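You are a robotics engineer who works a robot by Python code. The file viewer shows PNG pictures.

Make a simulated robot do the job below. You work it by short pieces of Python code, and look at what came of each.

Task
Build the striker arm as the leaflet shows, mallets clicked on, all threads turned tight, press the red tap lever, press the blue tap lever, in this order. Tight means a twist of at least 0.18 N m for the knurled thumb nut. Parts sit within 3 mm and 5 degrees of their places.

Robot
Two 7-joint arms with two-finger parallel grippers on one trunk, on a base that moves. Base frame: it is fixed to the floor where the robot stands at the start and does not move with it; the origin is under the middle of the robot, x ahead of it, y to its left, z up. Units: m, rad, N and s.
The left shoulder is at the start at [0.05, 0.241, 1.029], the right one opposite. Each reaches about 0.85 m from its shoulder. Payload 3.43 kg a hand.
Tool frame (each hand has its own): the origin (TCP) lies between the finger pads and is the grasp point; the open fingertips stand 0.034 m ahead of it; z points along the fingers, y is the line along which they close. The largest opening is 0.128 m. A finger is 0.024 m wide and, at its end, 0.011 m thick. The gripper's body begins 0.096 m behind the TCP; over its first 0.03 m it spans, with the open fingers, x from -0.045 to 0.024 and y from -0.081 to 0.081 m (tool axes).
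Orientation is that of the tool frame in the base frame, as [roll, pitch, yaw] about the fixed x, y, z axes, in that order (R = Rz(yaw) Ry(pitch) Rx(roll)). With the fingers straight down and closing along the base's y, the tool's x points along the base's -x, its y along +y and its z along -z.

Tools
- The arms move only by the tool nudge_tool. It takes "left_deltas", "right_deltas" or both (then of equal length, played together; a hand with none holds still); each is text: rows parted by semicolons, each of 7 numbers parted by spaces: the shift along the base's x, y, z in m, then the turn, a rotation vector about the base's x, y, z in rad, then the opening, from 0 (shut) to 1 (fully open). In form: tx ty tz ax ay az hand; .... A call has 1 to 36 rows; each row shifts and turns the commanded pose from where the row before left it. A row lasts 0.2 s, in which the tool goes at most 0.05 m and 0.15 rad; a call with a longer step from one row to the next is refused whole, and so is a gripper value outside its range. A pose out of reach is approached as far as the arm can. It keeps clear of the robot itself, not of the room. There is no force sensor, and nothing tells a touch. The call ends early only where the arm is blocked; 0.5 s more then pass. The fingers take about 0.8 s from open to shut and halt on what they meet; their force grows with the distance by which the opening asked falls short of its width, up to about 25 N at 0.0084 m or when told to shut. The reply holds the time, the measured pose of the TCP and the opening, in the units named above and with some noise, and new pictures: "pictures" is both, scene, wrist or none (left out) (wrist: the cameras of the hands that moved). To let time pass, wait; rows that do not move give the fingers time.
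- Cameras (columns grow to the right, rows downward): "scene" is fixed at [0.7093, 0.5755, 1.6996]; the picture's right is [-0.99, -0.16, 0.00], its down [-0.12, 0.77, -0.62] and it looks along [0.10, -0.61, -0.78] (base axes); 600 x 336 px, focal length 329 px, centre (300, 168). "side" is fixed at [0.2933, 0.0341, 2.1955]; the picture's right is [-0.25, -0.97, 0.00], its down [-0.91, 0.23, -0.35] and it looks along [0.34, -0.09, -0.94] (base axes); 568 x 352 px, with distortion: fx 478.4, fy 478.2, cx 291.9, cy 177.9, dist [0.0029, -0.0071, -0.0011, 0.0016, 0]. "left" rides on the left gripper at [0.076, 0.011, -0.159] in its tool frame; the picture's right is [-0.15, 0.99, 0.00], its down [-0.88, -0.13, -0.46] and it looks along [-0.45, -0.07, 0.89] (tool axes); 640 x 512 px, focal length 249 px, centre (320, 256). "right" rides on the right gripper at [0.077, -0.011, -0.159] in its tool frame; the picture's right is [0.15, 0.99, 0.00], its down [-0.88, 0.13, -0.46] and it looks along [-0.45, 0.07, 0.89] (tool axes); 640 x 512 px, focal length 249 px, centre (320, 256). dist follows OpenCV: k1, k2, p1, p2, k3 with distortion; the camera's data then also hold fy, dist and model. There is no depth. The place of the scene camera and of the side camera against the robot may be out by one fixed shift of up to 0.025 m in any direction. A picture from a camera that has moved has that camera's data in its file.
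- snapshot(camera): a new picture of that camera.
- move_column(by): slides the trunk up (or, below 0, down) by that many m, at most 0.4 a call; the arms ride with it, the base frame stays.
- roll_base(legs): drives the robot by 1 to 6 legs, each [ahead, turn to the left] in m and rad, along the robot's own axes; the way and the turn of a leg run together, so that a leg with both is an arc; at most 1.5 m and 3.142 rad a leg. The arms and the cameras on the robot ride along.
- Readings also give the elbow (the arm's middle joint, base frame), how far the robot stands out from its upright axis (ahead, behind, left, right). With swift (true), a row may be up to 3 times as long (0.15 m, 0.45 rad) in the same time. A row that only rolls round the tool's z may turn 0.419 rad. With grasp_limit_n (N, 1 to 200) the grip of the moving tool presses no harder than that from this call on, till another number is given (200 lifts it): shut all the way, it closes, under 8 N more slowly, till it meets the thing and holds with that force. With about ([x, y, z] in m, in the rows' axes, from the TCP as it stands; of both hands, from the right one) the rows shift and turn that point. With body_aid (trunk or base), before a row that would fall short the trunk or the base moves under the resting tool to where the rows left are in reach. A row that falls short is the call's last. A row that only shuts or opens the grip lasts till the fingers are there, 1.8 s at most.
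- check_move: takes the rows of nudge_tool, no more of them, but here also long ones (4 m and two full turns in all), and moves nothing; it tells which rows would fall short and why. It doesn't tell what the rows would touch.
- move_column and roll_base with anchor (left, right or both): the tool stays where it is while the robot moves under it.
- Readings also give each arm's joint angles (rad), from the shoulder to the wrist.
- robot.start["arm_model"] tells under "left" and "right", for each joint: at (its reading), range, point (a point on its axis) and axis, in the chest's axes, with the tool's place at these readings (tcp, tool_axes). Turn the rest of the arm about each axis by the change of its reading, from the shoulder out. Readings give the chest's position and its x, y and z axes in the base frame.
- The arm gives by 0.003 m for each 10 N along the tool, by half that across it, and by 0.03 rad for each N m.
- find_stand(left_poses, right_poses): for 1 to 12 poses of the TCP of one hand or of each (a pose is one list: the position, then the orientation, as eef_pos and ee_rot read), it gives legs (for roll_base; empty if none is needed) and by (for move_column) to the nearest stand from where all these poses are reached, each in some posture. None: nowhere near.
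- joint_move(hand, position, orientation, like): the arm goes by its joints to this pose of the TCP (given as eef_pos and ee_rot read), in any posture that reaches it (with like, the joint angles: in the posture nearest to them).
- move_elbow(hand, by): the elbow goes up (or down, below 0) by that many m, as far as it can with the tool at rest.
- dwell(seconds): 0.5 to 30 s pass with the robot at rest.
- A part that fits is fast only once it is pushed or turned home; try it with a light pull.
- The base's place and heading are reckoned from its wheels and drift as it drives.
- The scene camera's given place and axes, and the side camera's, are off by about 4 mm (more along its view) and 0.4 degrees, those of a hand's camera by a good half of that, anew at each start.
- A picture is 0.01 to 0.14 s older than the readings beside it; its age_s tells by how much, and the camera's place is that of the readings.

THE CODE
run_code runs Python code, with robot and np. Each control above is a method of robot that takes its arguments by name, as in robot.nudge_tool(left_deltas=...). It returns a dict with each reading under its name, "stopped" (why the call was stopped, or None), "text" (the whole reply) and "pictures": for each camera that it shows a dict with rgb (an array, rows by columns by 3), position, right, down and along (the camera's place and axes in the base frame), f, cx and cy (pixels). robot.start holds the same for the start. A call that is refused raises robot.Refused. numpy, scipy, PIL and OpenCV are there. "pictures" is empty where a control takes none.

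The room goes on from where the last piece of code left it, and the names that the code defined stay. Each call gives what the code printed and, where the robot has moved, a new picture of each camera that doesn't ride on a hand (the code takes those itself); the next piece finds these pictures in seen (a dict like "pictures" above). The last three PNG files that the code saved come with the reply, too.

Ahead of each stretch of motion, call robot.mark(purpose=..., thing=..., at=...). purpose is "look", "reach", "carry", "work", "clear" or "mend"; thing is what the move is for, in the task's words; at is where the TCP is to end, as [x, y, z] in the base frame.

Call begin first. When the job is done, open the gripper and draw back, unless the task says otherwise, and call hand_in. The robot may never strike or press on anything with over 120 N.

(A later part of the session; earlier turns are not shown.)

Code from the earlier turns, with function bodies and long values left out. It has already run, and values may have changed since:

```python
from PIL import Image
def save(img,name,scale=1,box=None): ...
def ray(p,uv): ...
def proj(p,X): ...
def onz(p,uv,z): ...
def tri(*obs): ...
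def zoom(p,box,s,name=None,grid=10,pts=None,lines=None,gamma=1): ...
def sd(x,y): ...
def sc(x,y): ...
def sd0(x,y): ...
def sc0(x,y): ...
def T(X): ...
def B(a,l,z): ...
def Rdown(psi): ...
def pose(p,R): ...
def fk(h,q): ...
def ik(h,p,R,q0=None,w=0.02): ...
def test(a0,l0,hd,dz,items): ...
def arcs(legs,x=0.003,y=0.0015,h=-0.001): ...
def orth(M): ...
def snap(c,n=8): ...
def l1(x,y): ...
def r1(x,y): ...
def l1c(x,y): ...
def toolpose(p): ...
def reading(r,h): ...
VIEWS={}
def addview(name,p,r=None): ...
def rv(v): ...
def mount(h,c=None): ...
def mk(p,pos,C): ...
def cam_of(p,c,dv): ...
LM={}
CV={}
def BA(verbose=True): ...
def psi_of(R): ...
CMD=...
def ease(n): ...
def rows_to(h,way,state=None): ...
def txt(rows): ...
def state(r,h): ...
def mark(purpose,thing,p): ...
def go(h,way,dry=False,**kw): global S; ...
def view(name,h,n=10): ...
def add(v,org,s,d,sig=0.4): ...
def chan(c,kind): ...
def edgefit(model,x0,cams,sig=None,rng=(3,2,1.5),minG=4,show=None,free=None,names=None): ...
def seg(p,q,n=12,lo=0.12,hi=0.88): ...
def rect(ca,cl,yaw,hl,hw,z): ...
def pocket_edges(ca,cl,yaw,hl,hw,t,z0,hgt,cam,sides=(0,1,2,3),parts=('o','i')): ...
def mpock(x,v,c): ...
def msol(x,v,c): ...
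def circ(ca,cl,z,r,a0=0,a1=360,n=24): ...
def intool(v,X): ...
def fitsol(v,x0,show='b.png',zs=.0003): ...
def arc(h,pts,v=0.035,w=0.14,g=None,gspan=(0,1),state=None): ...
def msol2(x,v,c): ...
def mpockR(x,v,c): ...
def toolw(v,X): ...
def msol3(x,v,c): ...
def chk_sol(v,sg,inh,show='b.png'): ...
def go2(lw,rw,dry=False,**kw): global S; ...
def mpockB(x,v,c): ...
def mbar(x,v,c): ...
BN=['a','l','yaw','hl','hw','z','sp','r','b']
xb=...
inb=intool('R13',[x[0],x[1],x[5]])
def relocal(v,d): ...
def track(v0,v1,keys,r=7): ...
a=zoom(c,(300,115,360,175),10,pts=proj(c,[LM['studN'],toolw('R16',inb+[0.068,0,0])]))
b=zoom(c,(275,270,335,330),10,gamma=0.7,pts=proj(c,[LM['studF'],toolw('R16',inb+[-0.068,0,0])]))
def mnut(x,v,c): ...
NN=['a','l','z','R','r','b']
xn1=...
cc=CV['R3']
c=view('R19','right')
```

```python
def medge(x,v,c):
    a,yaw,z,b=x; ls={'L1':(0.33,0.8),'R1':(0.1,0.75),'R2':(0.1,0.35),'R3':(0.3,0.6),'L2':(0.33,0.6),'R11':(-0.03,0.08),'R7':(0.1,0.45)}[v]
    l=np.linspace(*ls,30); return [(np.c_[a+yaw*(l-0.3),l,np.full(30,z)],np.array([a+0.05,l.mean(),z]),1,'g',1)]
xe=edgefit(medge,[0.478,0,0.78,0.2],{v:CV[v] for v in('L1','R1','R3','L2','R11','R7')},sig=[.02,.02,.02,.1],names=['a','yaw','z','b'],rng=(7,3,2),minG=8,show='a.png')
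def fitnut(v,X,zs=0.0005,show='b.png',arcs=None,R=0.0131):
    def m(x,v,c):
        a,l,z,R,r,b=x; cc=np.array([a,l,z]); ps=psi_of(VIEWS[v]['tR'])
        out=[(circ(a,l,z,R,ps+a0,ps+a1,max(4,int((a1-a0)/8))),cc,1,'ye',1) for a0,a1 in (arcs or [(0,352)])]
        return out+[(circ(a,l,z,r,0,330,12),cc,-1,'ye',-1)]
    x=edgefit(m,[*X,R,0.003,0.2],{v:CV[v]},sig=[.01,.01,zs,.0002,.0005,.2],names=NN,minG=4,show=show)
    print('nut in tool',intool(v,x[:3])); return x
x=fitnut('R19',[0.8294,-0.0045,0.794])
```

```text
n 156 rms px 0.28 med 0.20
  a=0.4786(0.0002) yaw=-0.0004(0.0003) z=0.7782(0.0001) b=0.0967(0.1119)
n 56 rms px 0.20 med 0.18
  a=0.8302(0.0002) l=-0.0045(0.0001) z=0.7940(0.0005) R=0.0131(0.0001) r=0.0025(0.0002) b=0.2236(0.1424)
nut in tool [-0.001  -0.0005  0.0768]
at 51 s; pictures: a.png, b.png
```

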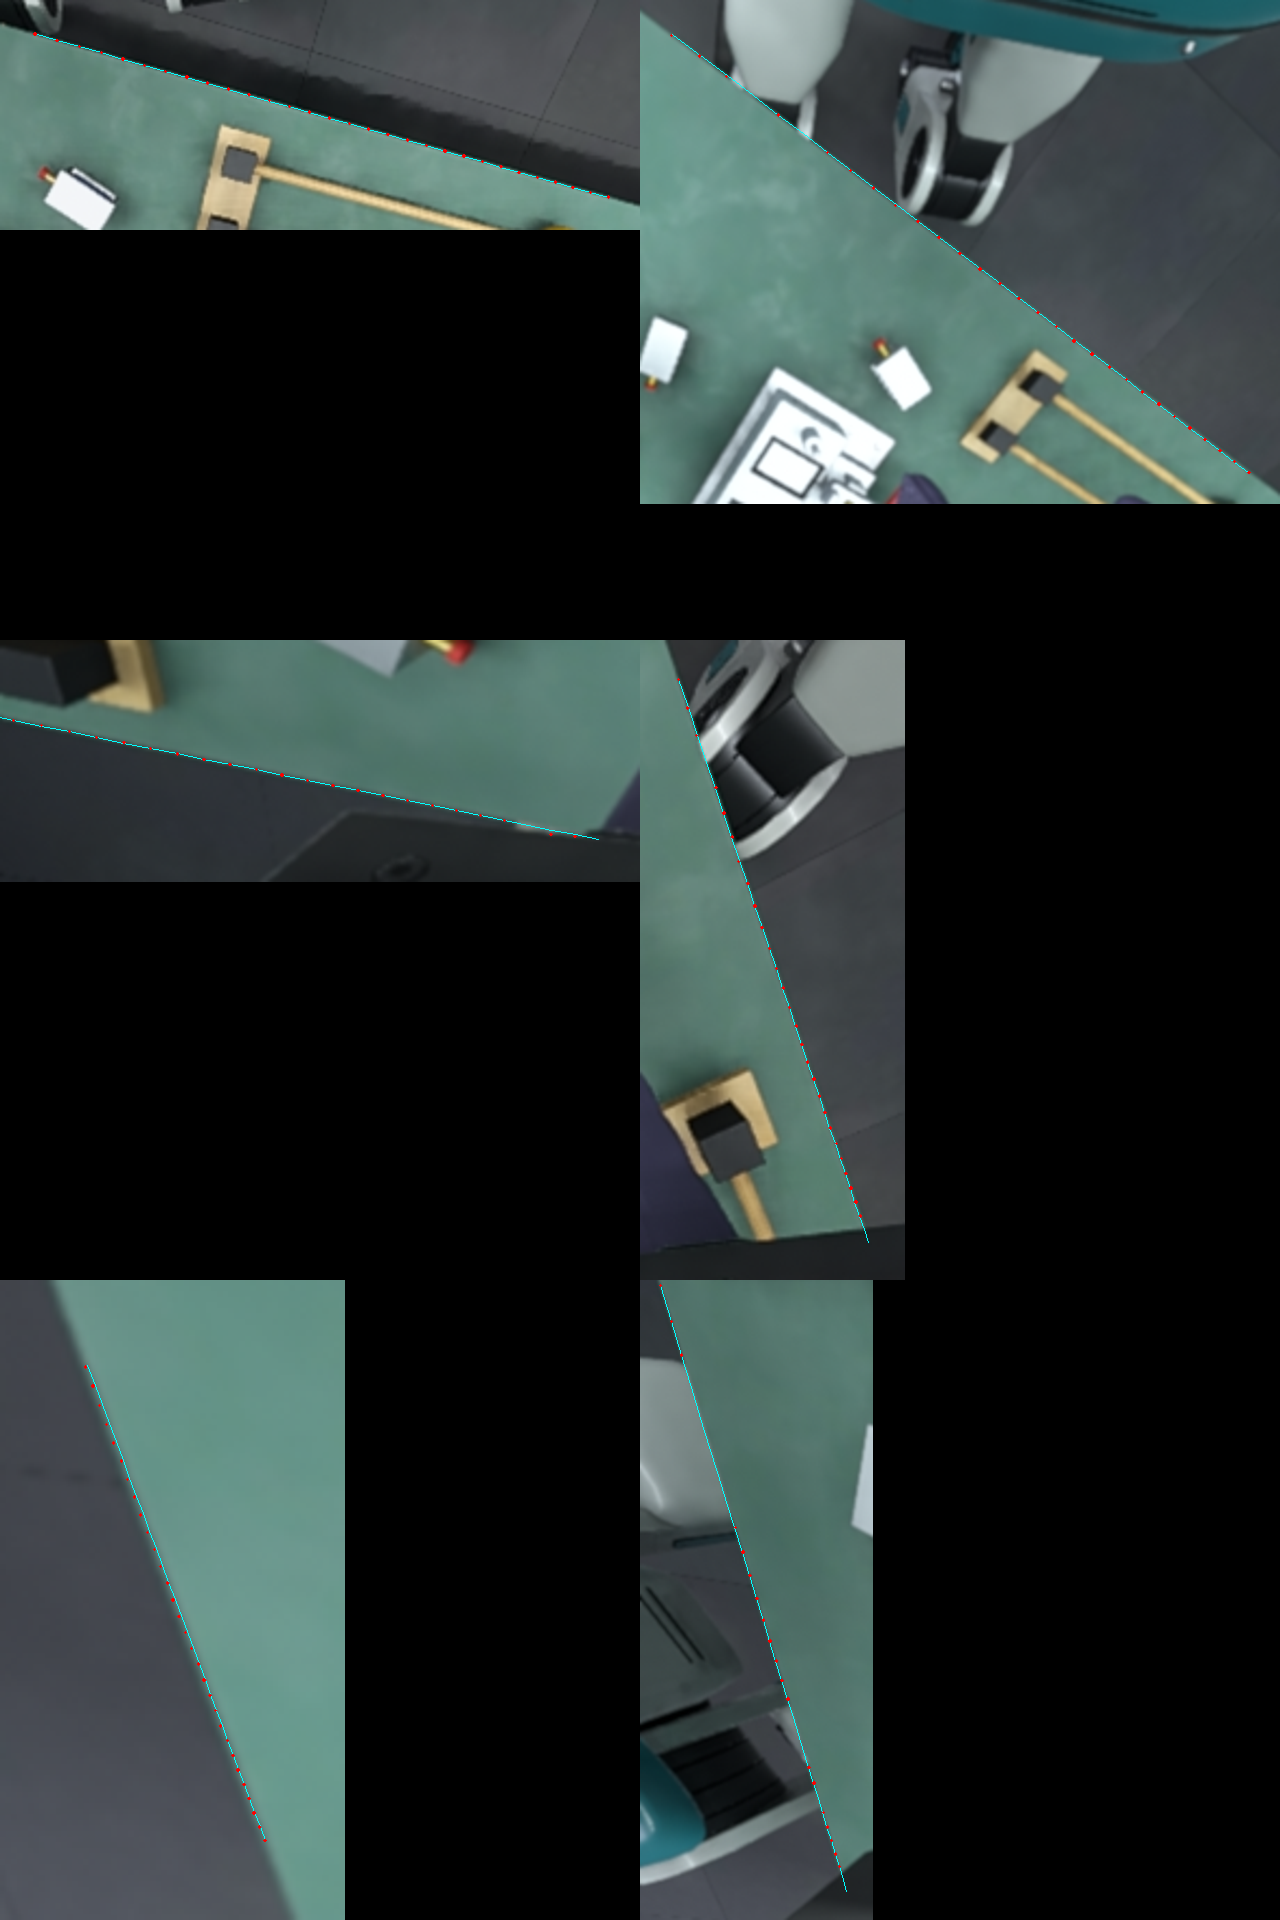

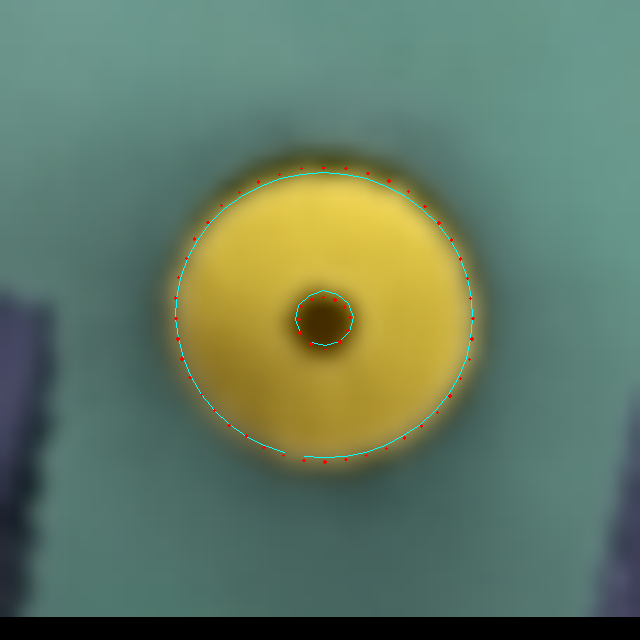

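```python
go('right',[dict(d=[0.0011,-0.0001,-0.0525],g=0.036,v=0.02)])
c=view('R20','right'); zoom(c,(275,180,365,270),10,'a.png')
x=fitnut('R20',x[:3])
```

```text
right t=52.5 pos [ 0.8311 -0.0054  0.8169] err [-0.0004 -0.0013  0.0014] psi 19.68 cmd 20.00 tilt [-0.0004 -0.0018] gap 0.0362 q [1.674, 1.316, -1.874, 1.705, -1.573, 1.368, -2.709] stopped None
R20 cam-derived tool [ 0.8317 -0.0049  0.8167] psi 19.68
n 56 rms px 0.14 med 0.06
  a=0.8298(0.0002) l=-0.0052(0.0001) z=0.7940(0.0005) R=0.0132(0.0001) r=0.0028(0.0002) b=0.2476(0.1589)
nut in tool [0.0014 0.0005 0.0228]
at 53 s; pictures: scene, side, a.png, b.png
```

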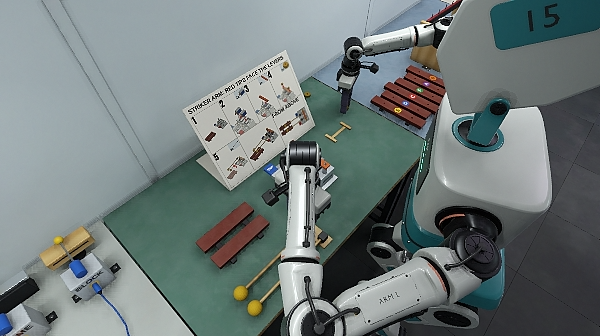

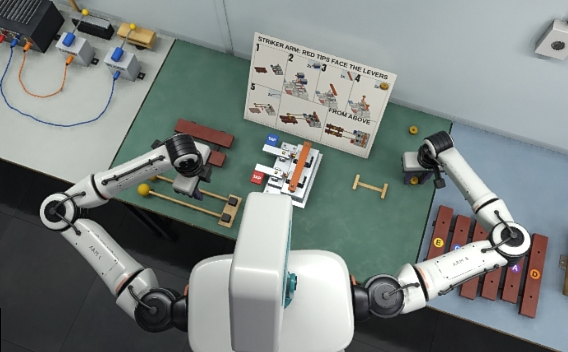

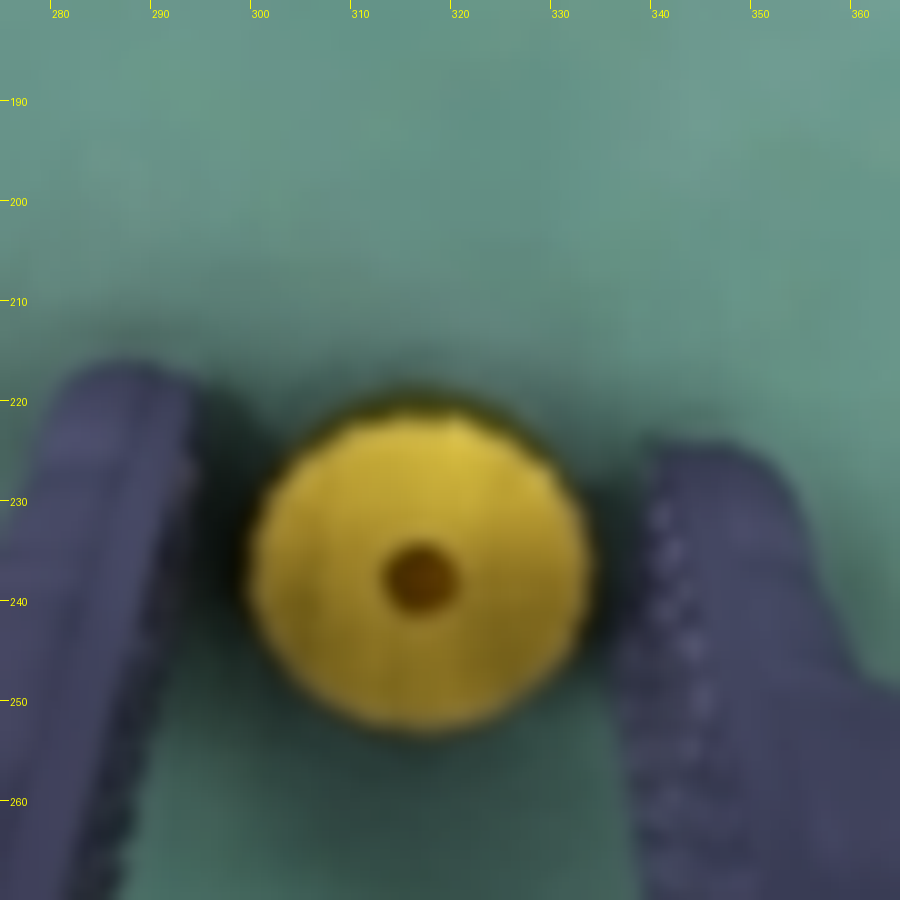

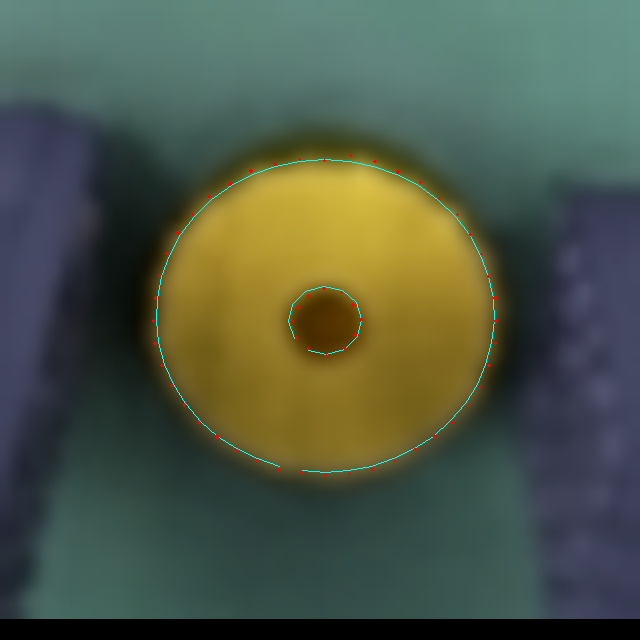

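```python
go('right',[dict(d=[-0.0016,0.0001,0],n=1)])
c=view('R21','right'); x=fitnut('R21',x[:3]); e=intool('R21',x[:3])
if abs(e[0])<0.0007:
    go('right',[dict(g=0.0215,n=1)])
    c=view('R22','right'); x=fitnut('R22',x[:3],arcs=[(-60,60),(120,240)]); zoom(c,(275,180,365,270),10,'a.png')
```

```text
right t=53.1 pos [ 0.8299 -0.0041  0.8175] err [ 0.     -0.0001  0.002 ] psi 19.68 cmd 20.00 tilt [ 0.0015 -0.0012] gap 0.0362 q [1.674, 1.321, -1.874, 1.714, -1.574, 1.368, -2.702] stopped None
R21 cam-derived tool [ 0.8291 -0.0038  0.8169] psi 19.72
n 56 rms px 0.16 med 0.07
  a=0.8299(0.0002) l=-0.0047(0.0001) z=0.7940(0.0005) R=0.0132(0.0001) r=0.0028(0.0002) b=0.2545(0.1597)
nut in tool [-0.0002 -0.0008  0.0232]
right t=53.6 pos [ 0.8299 -0.0041  0.8175] err [ 0.     -0.0001  0.002 ] psi 19.68 cmd 20.00 tilt [ 0.0015 -0.0012] gap 0.0253 q [1.674, 1.321, -1.874, 1.716, -1.574, 1.368, -2.702] stopped None
R22 cam-derived tool [ 0.8292 -0.0037  0.8169] psi 19.72
n 40 rms px 0.22 med 0.14
  a=0.8298(0.0002) l=-0.0040(0.0001) z=0.7941(0.0005) R=0.0132(0.0001) r=0.0027(0.0002) b=0.2419(0.1602)
nut in tool [-0.0002 -0.0001  0.0231]
at 54 s; pictures: scene, side, b.png, a.png
```

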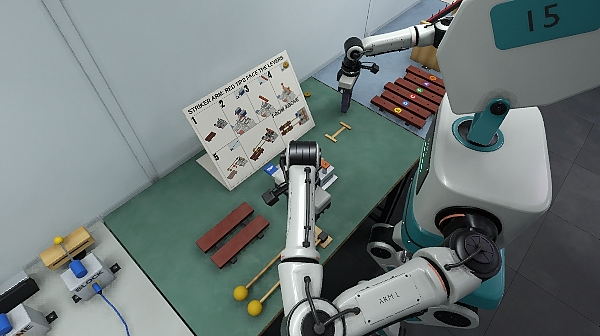

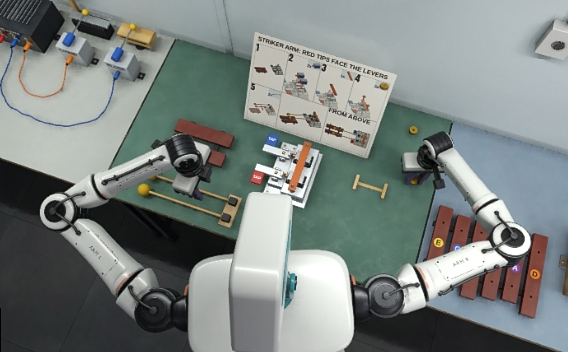

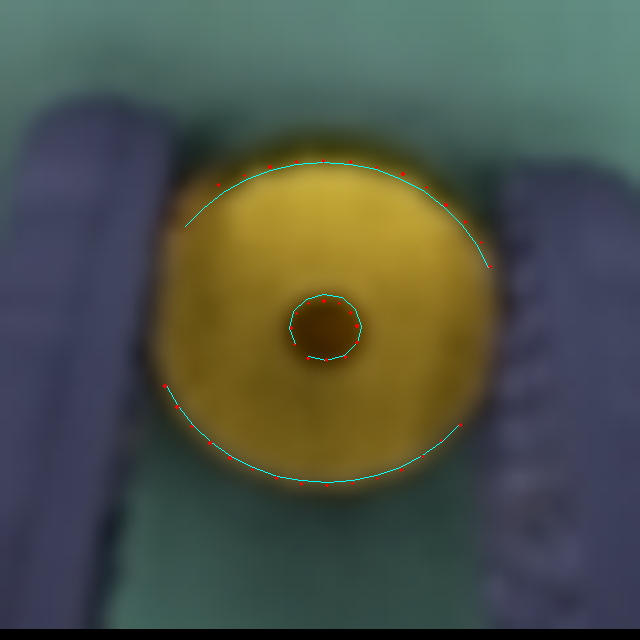

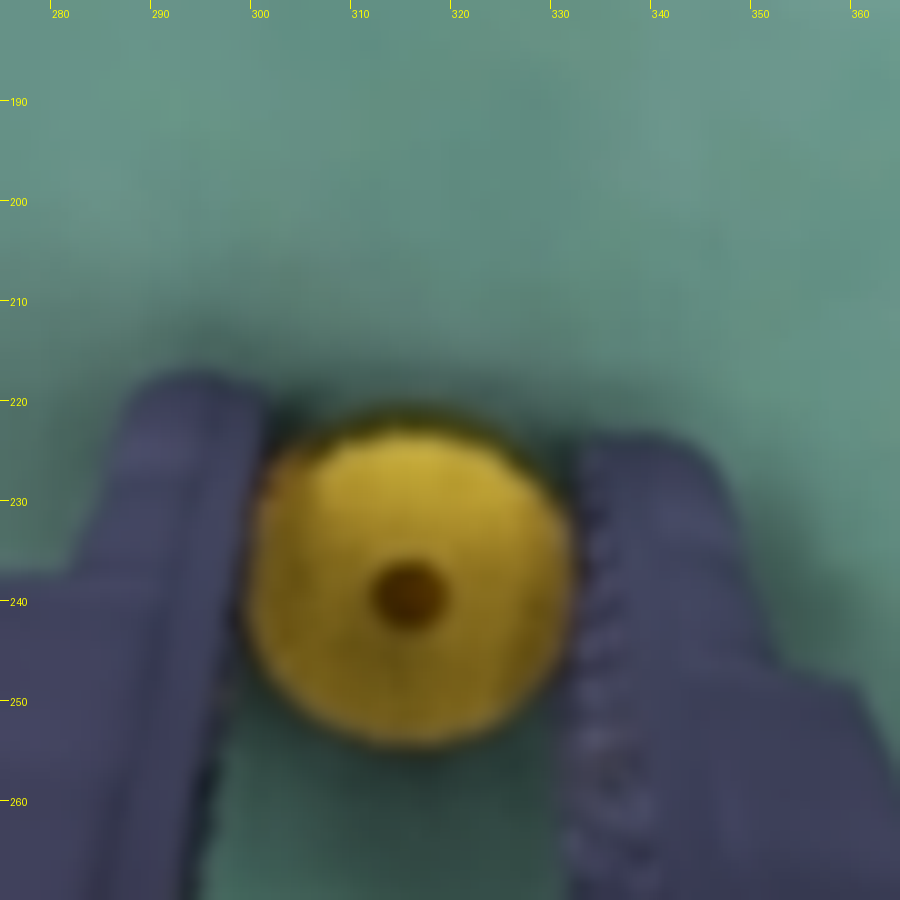

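```python
inn=intool('R22',x[:3])
SN_=np.array([0.6603,0.3335,0.8855]); SF_=np.array([0.7963,0.3338,0.8858])
mark('carry','thumb nut',[SN_[0],SN_[1],0.922])
go('right',arc('right',[(0.822,0.012,0.875,22),(0.72,0.22,0.945,55),(0.668,0.318,0.947,74),(0.6613,0.3333,0.9345,77)]))
c=view('R23','right')
zoom(c,(130,90,450,330),4,'a.png',grid=20,pts=proj(c,[LM[k] for k in('pegR','pegB','studN','studF','blk_c','plate_c1','plate_c2','red','blue')]))
```

```text
right t=56.9 pos [0.6598 0.3314 0.9363] err [-0.0015 -0.0019  0.0018] psi 76.99 cmd 77.00 tilt [-0.005   0.0032] gap 0.0253 q [1.847, 0.461, -1.679, 1.878, -1.328, 1.51, -2.693] stopped None
R23 cam-derived tool [0.6607 0.3328 0.9367] psi 76.81
at 57 s; pictures: scene, side, a.png
```

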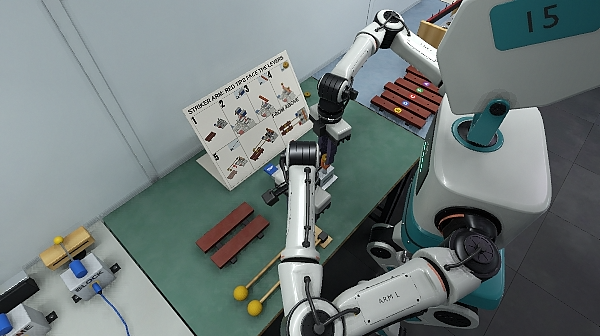

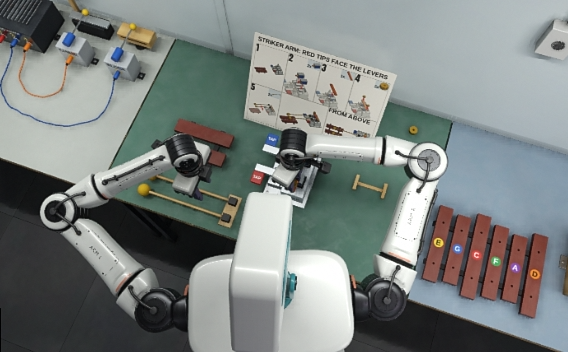

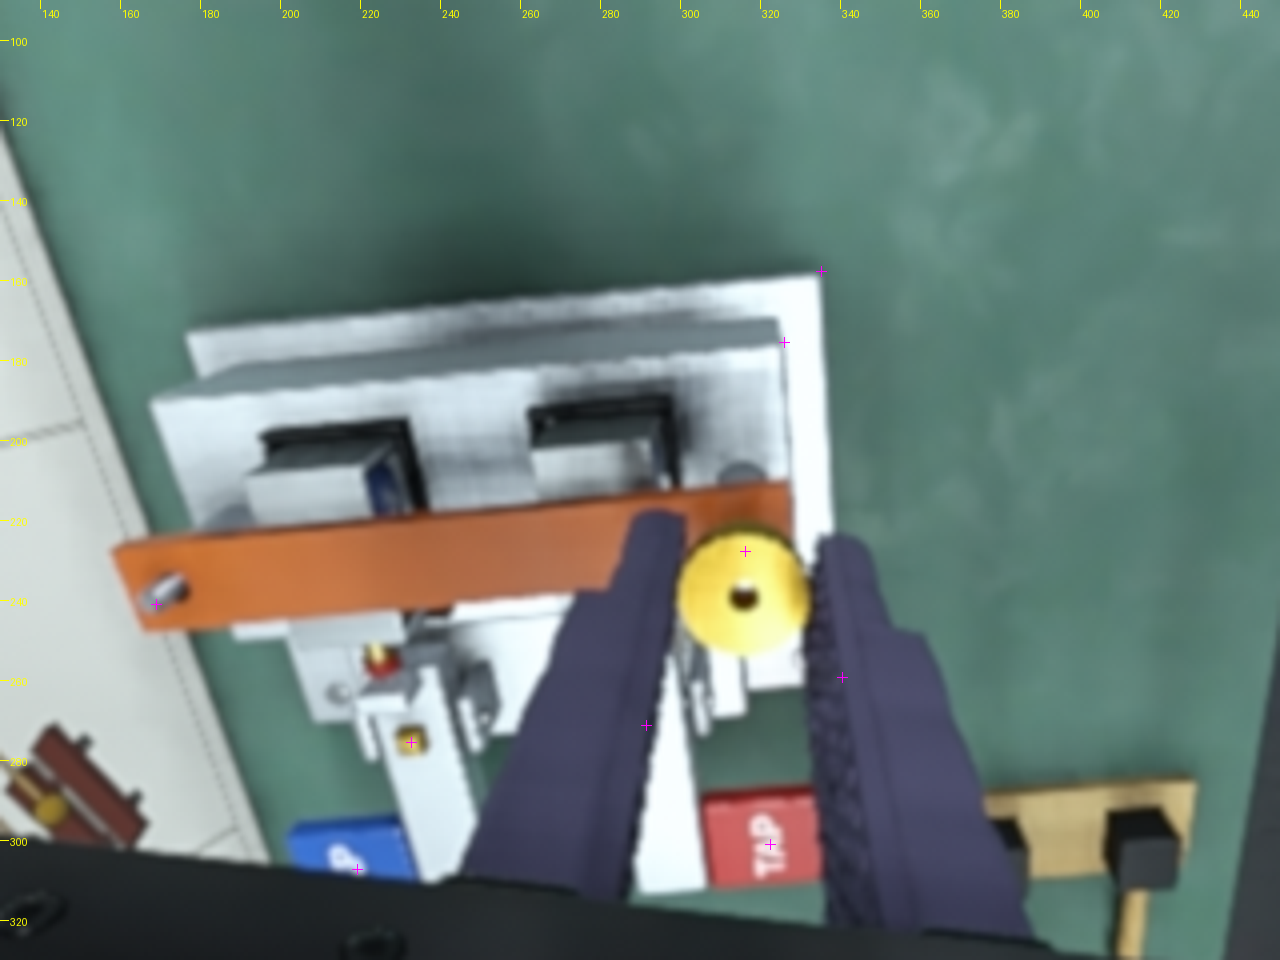

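```python
c18=relocal('R18',track('R17','R18',['pegR','plate_c1','plate_c2','blue']))
def mbar2(x,v,c):
    a,l,yaw,hl,hw,z,b=x; s,c0=rect(a,l,yaw,hl,hw,z); out=[]
    for i,(lo,hi,n) in BSEG[v].items(): out.append((seg(*s[i][:2],n=n,lo=lo,hi=hi),c0,1,'rb',1))
    return out
# sides for yaw=0: 0 far end, 1 lever side (far->near), 2 near end (lever side->rear), 3 rear side (near->far)
BSEG={'R18':{0:(.2,.8,6),1:(.03,.97,30),2:(.2,.8,6),3:(.03,.97,30)},'R23':{0:(.2,.8,6),1:(.03,.6,20),2:(.7,.95,4),3:(.03,.97,30)}}
B2=['a','l','yaw','hl','hw','z','b']
xb2=edgefit(mbar2,[0.7285,0.3335,0,0.08,0.011,0.8746,0.],{'R18':c18},sig=[.01,.01,.05,.0001,.0001,.0003,.5],names=B2,minG=8)
print('stud tops in R18',onz(c18,(220+610/5.5,100+243/5.5),0.8855),onz(c18,(220+484/5.5,100+1048/5.5),0.8858))
x23=edgefit(mbar2,xb2,{'R23':CV['R23']},sig=[.01,.01,.05,.0001,.0001,.0005,.5],names=B2,minG=8,show='a.png')
c=CV['R23']
print('pegB',onz(c,(130+408/4,90+742/4),0.8505)-LM['pegB'],'plate',onz(c,(130+821/4,90+275/4),LM['plate_c2'][2])-LM['plate_c2'])
X=toolw('R23',inn); xn=fitnut('R23',X,zs=.0002,arcs=[(-60,60),(120,240)]); print(toolw('R23',intool('R23',xn[:3])+[0,0,0.011]))
```

```text
dv [-0.0003 -0.0002 -0.0001 -0.     -0.0002  0.0006] res [-0.1201 -0.372  -0.1294 -0.0506 -0.0039  0.1792  0.3565  0.1117]
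n 72 rms px 0.28 med 0.15
  a=0.7285(0.0001) l=0.3336(0.0000) yaw=0.0101(0.0010) hl=0.0800(0.0001) hw=0.0110(0.0001) z=0.8746(0.0003) b=-0.3422(0.1052)
stud tops in R18 [0.6608 0.3337 0.8855] [0.796  0.334  0.8858]
n 59 rms px 0.31 med 0.23
  a=0.7293(0.0002) l=0.3338(0.0002) yaw=0.0141(0.0014) hl=0.0799(0.0001) hw=0.0111(0.0001) z=0.8739(0.0006) b=0.2425(0.1674)
pegB [ 0.001  -0.0002  0.    ] plate [0.0001 0.0009 0.    ]
n 41 rms px 0.35 med 0.15
  a=0.6604(0.0001) l=0.3322(0.0001) z=0.9134(0.0002) R=0.0129(0.0002) r=0.0027(0.0002) b=0.1473(0.1735)
nut in tool [-0.     -0.0002  0.0231]
[0.6604 0.3322 0.9024]
at 57 s; pictures: a.png, b.png
```

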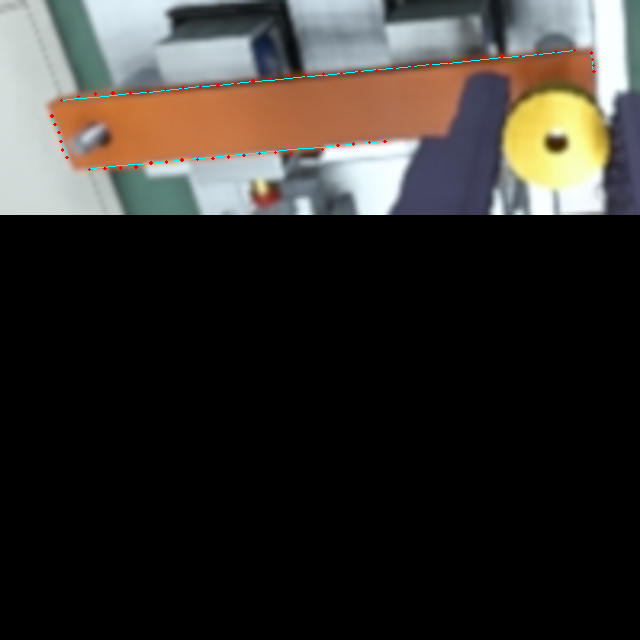

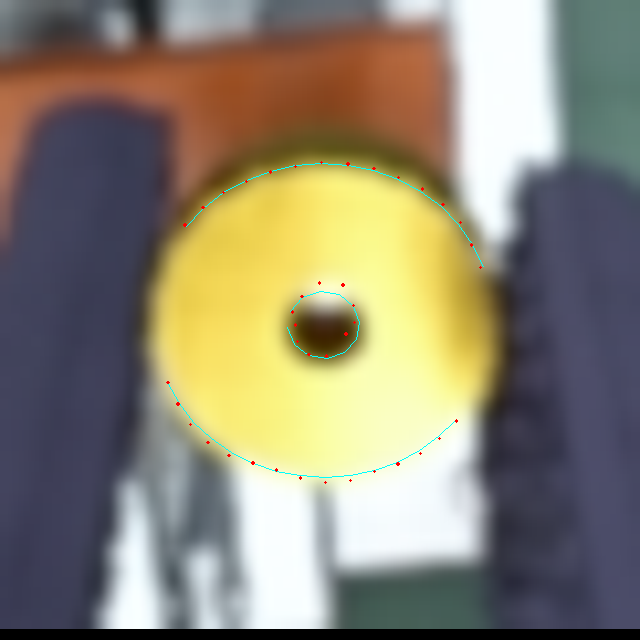

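```python
def studfrom(v,which,like,show=None):
    BSEG[v]=BSEG[like]
    x=edgefit(mbar2,xb2,{v:CV[v]},sig=[.01,.01,.05,.0001,.0001,.0005,.5],names=B2,minG=8,show=show)
    S0=np.array([0.6605,0.3336,0.8855]) if which=='N' else np.array([0.7962,0.3339,0.8858])
    rel=rv([0,0,-xb2[2]])@(S0-[xb2[0],xb2[1],xb2[5]])
    return np.array([x[0],x[1],x[5]])+rv([0,0,x[2]])@rel
go('right',[dict(d=[0.0007,0.0012,-0.012],n=3)])
c=view('R24','right'); st=studfrom('R24','N','R23','a.png'); nb=toolw('R24',inn+[-0.0001,0,0.011]); print('stud - nut bottom',st-nb)
zoom(c,(270,190,360,270),10,'b.png',pts=proj(c,st))
```

```text
right t=57.9 pos [0.6606 0.3343 0.9244] err [-0.0014 -0.0002  0.0019] psi 76.82 cmd 77.00 tilt [-0.0033  0.0018] gap 0.0253 q [1.824, 0.454, -1.693, 1.874, -1.354, 1.491, -2.69] stopped None
R24 cam-derived tool [0.6618 0.335  0.9249] psi 76.86
n 59 rms px 0.40 med 0.24
  a=0.7295(0.0003) l=0.3338(0.0003) yaw=0.0158(0.0014) hl=0.0799(0.0001) hw=0.0111(0.0002) z=0.8736(0.0007) b=0.3221(0.2018)
stud - nut bottom [ 0.0003 -0.0015 -0.006 ]
at 58 s; pictures: scene, side, a.png, b.png
```

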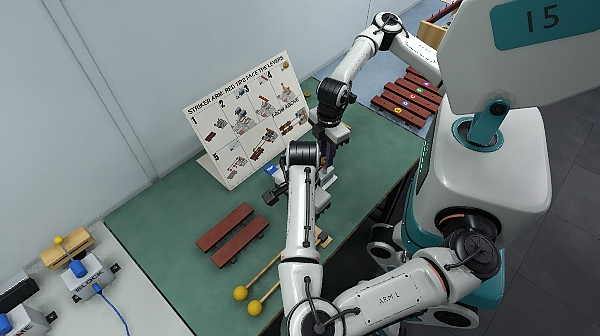

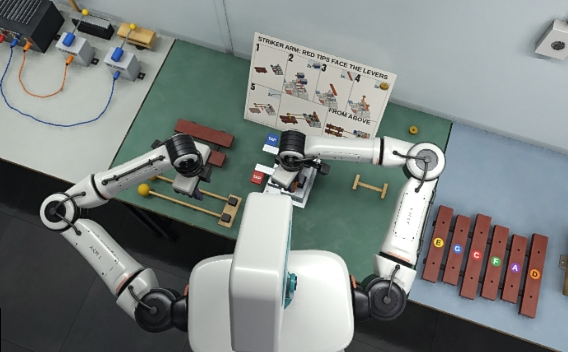

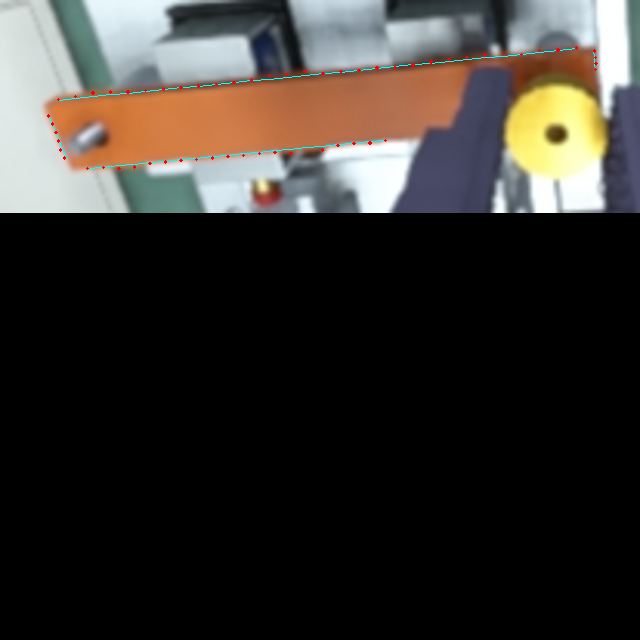

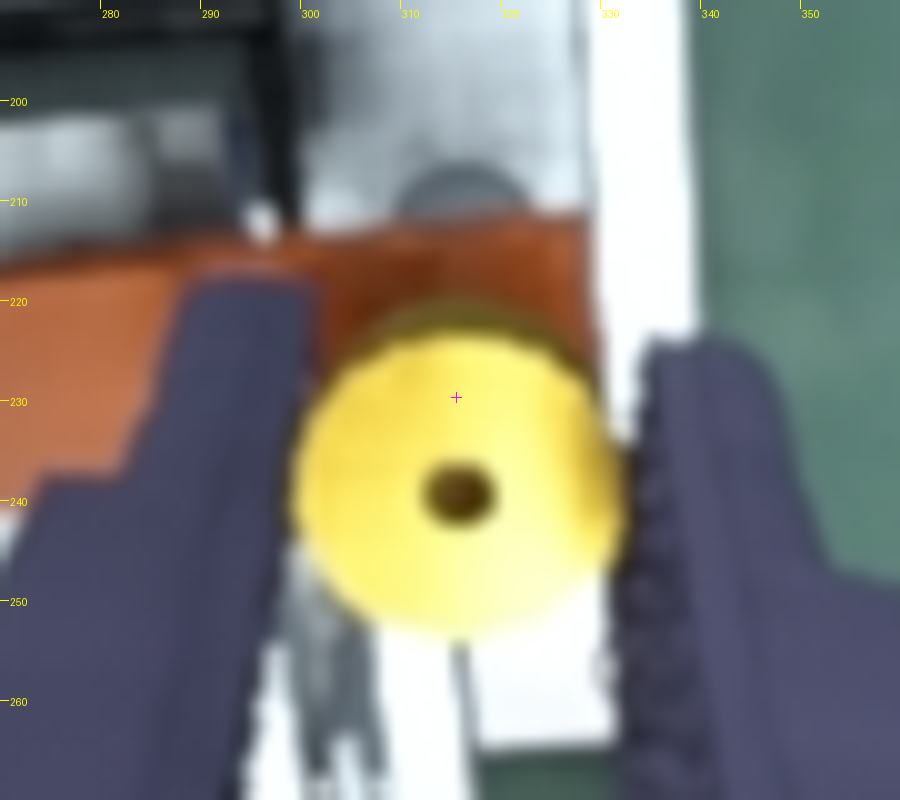

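```python
def mbar2(x,v,c):
    a,l,yaw,hl,hw,z,b=x; s,c0=rect(a,l,yaw,hl,hw,z); s2,_=rect(a,l,yaw,hl,hw,z-0.007); out=[]
    for i,(lo,hi,n) in BSEG[v].items():
        facing=(c['position']-(s[i][0]+s[i][1])/2)@s[i][2]>0.01
        out.append((seg(*(s2 if facing else s)[i][:2],n=n,lo=lo,hi=hi),c0,1,'rg',1))
    return out
_chan=chan
def chan(c,kind):
    if kind=='rg':
        im=c['rgb'].astype(float); return 200*(im[...,0]-im[...,2])/(im[...,0]+im[...,2]+30)
    return _chan(c,kind)
xb2=edgefit(mbar2,xb2,{'R18':c18},sig=[.01,.01,.05,.0001,.0001,.0003,.5],names=B2,minG=8)
st=studfrom('R24','N','R23'); d=st-toolw('R24',inn+[-0.0001,0,0.011]); print('stud - nut bottom',d)
go('right',[dict(d=[0.0002,-0.0009,-0.007],n=3)])
c=view('R25','right'); st=studfrom('R25','N','R23','a.png'); nb=toolw('R25',inn+[-0.0001,0,0.011]); print('stud - nut bottom',st-nb)
xn=fitnut('R25',toolw('R25',inn),zs=.0002,arcs=[(-60,60),(120,240)])
zoom(c,(270,190,360,270),10,'b.png',pts=proj(c,st))
```

```text
n 70 rms px 0.49 med 0.19
  a=0.7281(0.0001) l=0.3335(0.0001) yaw=0.0094(0.0012) hl=0.0800(0.0001) hw=0.0110(0.0001) z=0.8745(0.0003) b=-0.6403(0.1099)
n 57 rms px 0.55 med 0.25
  a=0.7290(0.0002) l=0.3343(0.0002) yaw=0.0125(0.0016) hl=0.0800(0.0001) hw=0.0110(0.0001) z=0.8749(0.0005) b=-0.7643(0.1351)
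stud - nut bottom [ 0.0002 -0.0009 -0.0047]
right t=58.7 pos [0.6607 0.3329 0.9174] err [-0.0015 -0.0007  0.0019] psi 76.82 cmd 77.00 tilt [-0.0033  0.0018] gap 0.0254 q [1.812, 0.456, -1.702, 1.881, -1.368, 1.482, -2.686] stopped None
R25 cam-derived tool [0.661  0.3342 0.9166] psi 76.80
n 54 rms px 0.55 med 0.18
  a=0.7287(0.0002) l=0.3343(0.0002) yaw=0.0131(0.0014) hl=0.0799(0.0001) hw=0.0110(0.0001) z=0.8742(0.0004) b=-0.8774(0.1256)
stud - nut bottom [0.0002 0.0002 0.0023]
n 42 rms px 0.32 med 0.14
  a=0.6610(0.0001) l=0.3331(0.0001) z=0.8939(0.0002) R=0.0129(0.0002) r=0.0025(0.0002) b=0.1791(0.1728)
nut in tool [ 0.0004 -0.0003  0.0231]
at 59 s; pictures: scene, side, a.png, b.png
```

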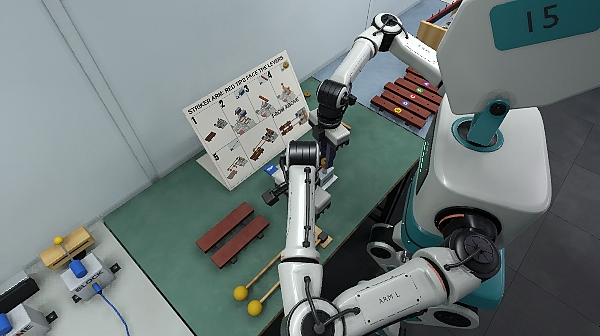

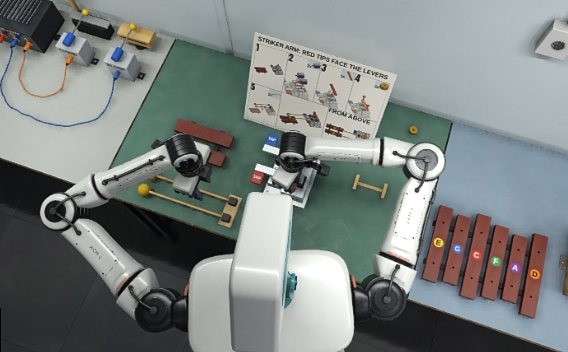

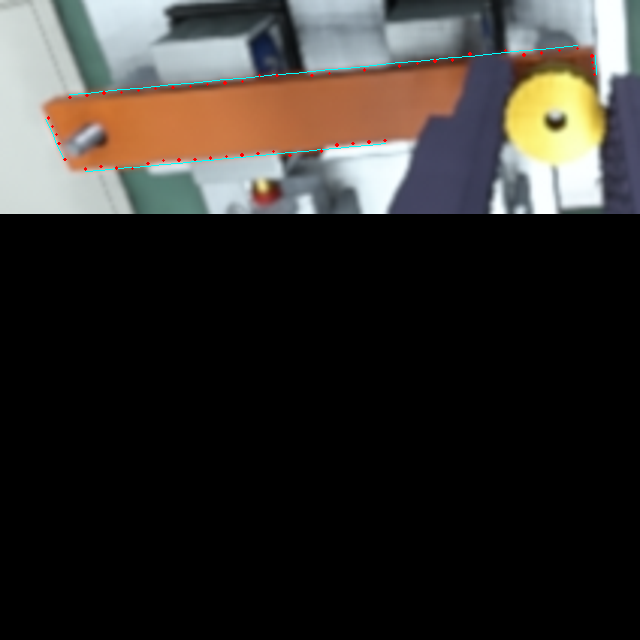

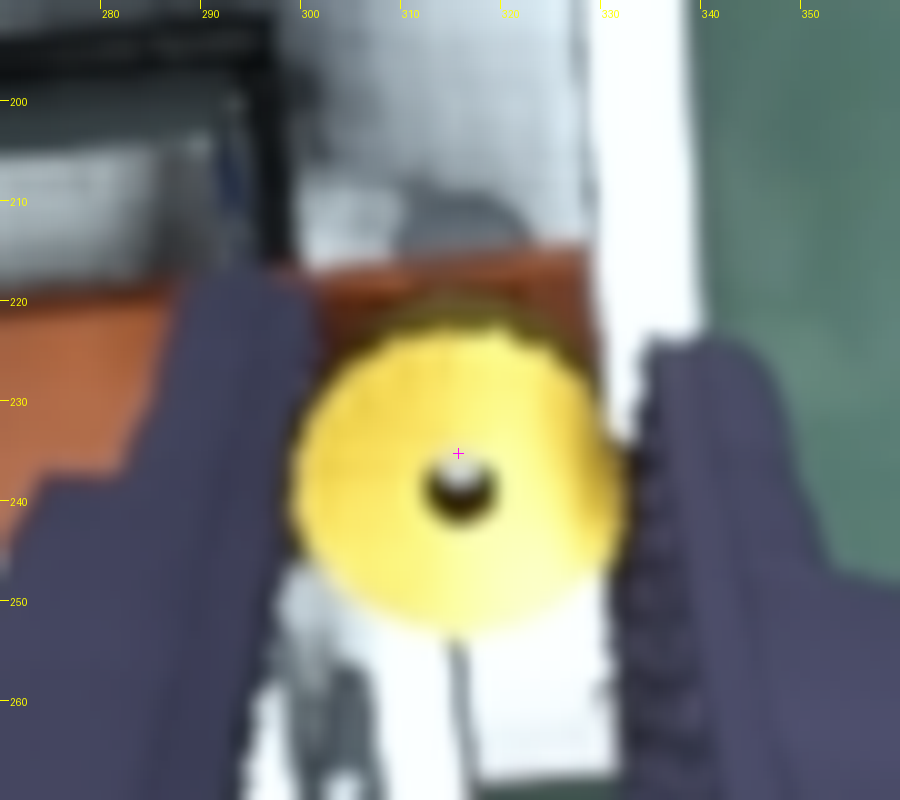

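```python
mark('work','thumb nut',CMD['right']['p']-[0,0,0.008])
go('right',[dict(d=[0,0,-0.0025],n=2)])
c=view('R26','right'); st=studfrom('R26','N','R23'); nb=toolw('R26',inn+[-0.0001,0,0.011]); print('stud - nut bottom',st-nb)
xn=fitnut('R26',toolw('R26',inn),zs=.0002,arcs=[(-60,60),(120,240)],show=None)
zoom(c,(270,190,360,270),10,'b.png',pts=proj(c,st))
for tgt in(-200,-230,-245):
    rows,_=rows_to('right',[dict(psi=tgt,w=0.4)]); print(tgt,len(rows),robot.check_move(right_deltas=txt(rows))['text'])
```

```text
right t=59.2 pos [0.6607 0.3329 0.9174] err [-0.0015 -0.0007  0.0044] psi 76.82 cmd 77.00 tilt [-0.0033  0.0018] gap 0.0253 q [1.812, 0.456, -1.702, 1.883, -1.368, 1.482, -2.686] stopped None
R26 cam-derived tool [0.6609 0.3342 0.9167] psi 76.80
n 54 rms px 0.53 med 0.23
  a=0.7287(0.0002) l=0.3343(0.0002) yaw=0.0132(0.0014) hl=0.0799(0.0001) hw=0.0110(0.0001) z=0.8742(0.0004) b=-0.8894(0.1266)
stud - nut bottom [0.0002 0.0002 0.0023]
n 42 rms px 0.31 med 0.18
  a=0.6609(0.0001) l=0.3332(0.0001) z=0.8939(0.0002) R=0.0129(0.0002) r=0.0025(0.0002) b=0.1660(0.1756)
nut in tool [ 0.0004 -0.0003  0.0231]
-200 14 every row is in reach
-230 15 every row is in reach
-245 16 every row is in reach
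at 59 s; pictures: scene, side, b.png
```

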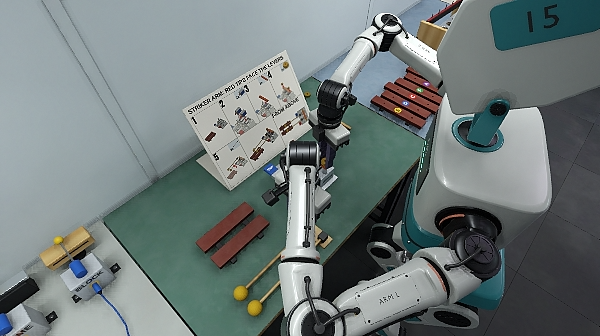

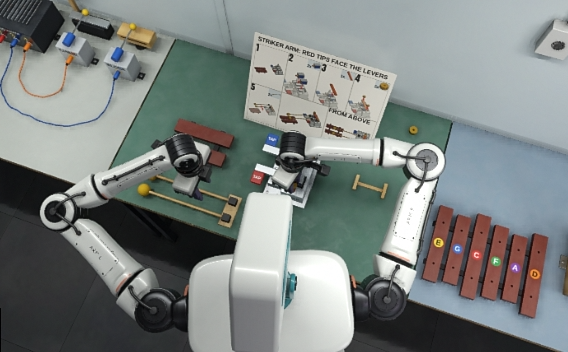

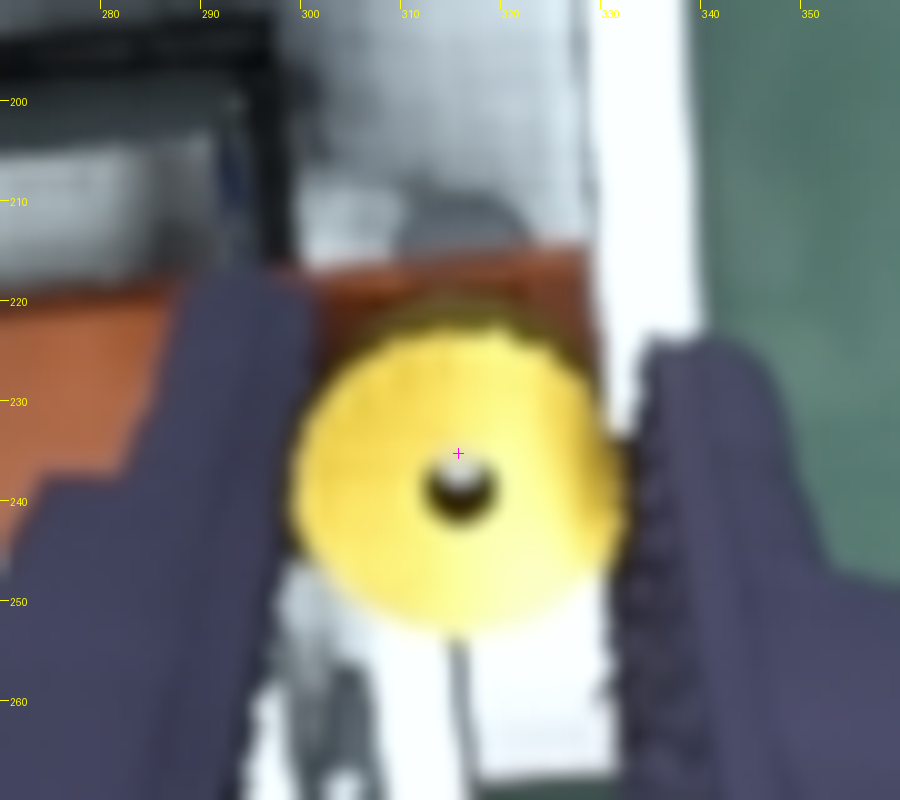

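```python
try:
    go('right',[dict(psi=-238,w=0.3)])
except robot.Refused as e: print('refused',e)
c=view('R27','right')
xn=fitnut('R27',toolw('R27',inn),zs=.0002,arcs=[(-60,60),(120,240)],show=None)
zoom(c,(270,190,360,270),10,'b.png',pts=proj(c,SN_))
zoom(c,(130,60,500,330),3.5,'a.png',grid=20,pts=proj(c,[LM[k] for k in('pegR','pegB','studN','studF','blk_c','plate_c1','plate_c2','red','blue')]))
```

```text
right t=63.6 pos [0.6608 0.3335 0.9176] err [-0.0014 -0.0001  0.0046] psi 121.91 cmd -238.00 tilt [0.0003 0.0025] gap 0.0253 q [2.295, 0.253, -2.262, 1.883, -0.935, 1.011, 2.595] stopped None
R27 cam-derived tool [0.6602 0.335  0.9161] psi 121.94
n 42 rms px 0.40 med 0.24
  a=0.6602(0.0001) l=0.3342(0.0001) z=0.8937(0.0002) R=0.0130(0.0001) r=0.0028(0.0002) b=0.1689(0.1687)
nut in tool [-0.0001  0.0003  0.0231]
at 64 s; pictures: scene, side, b.png, a.png
```

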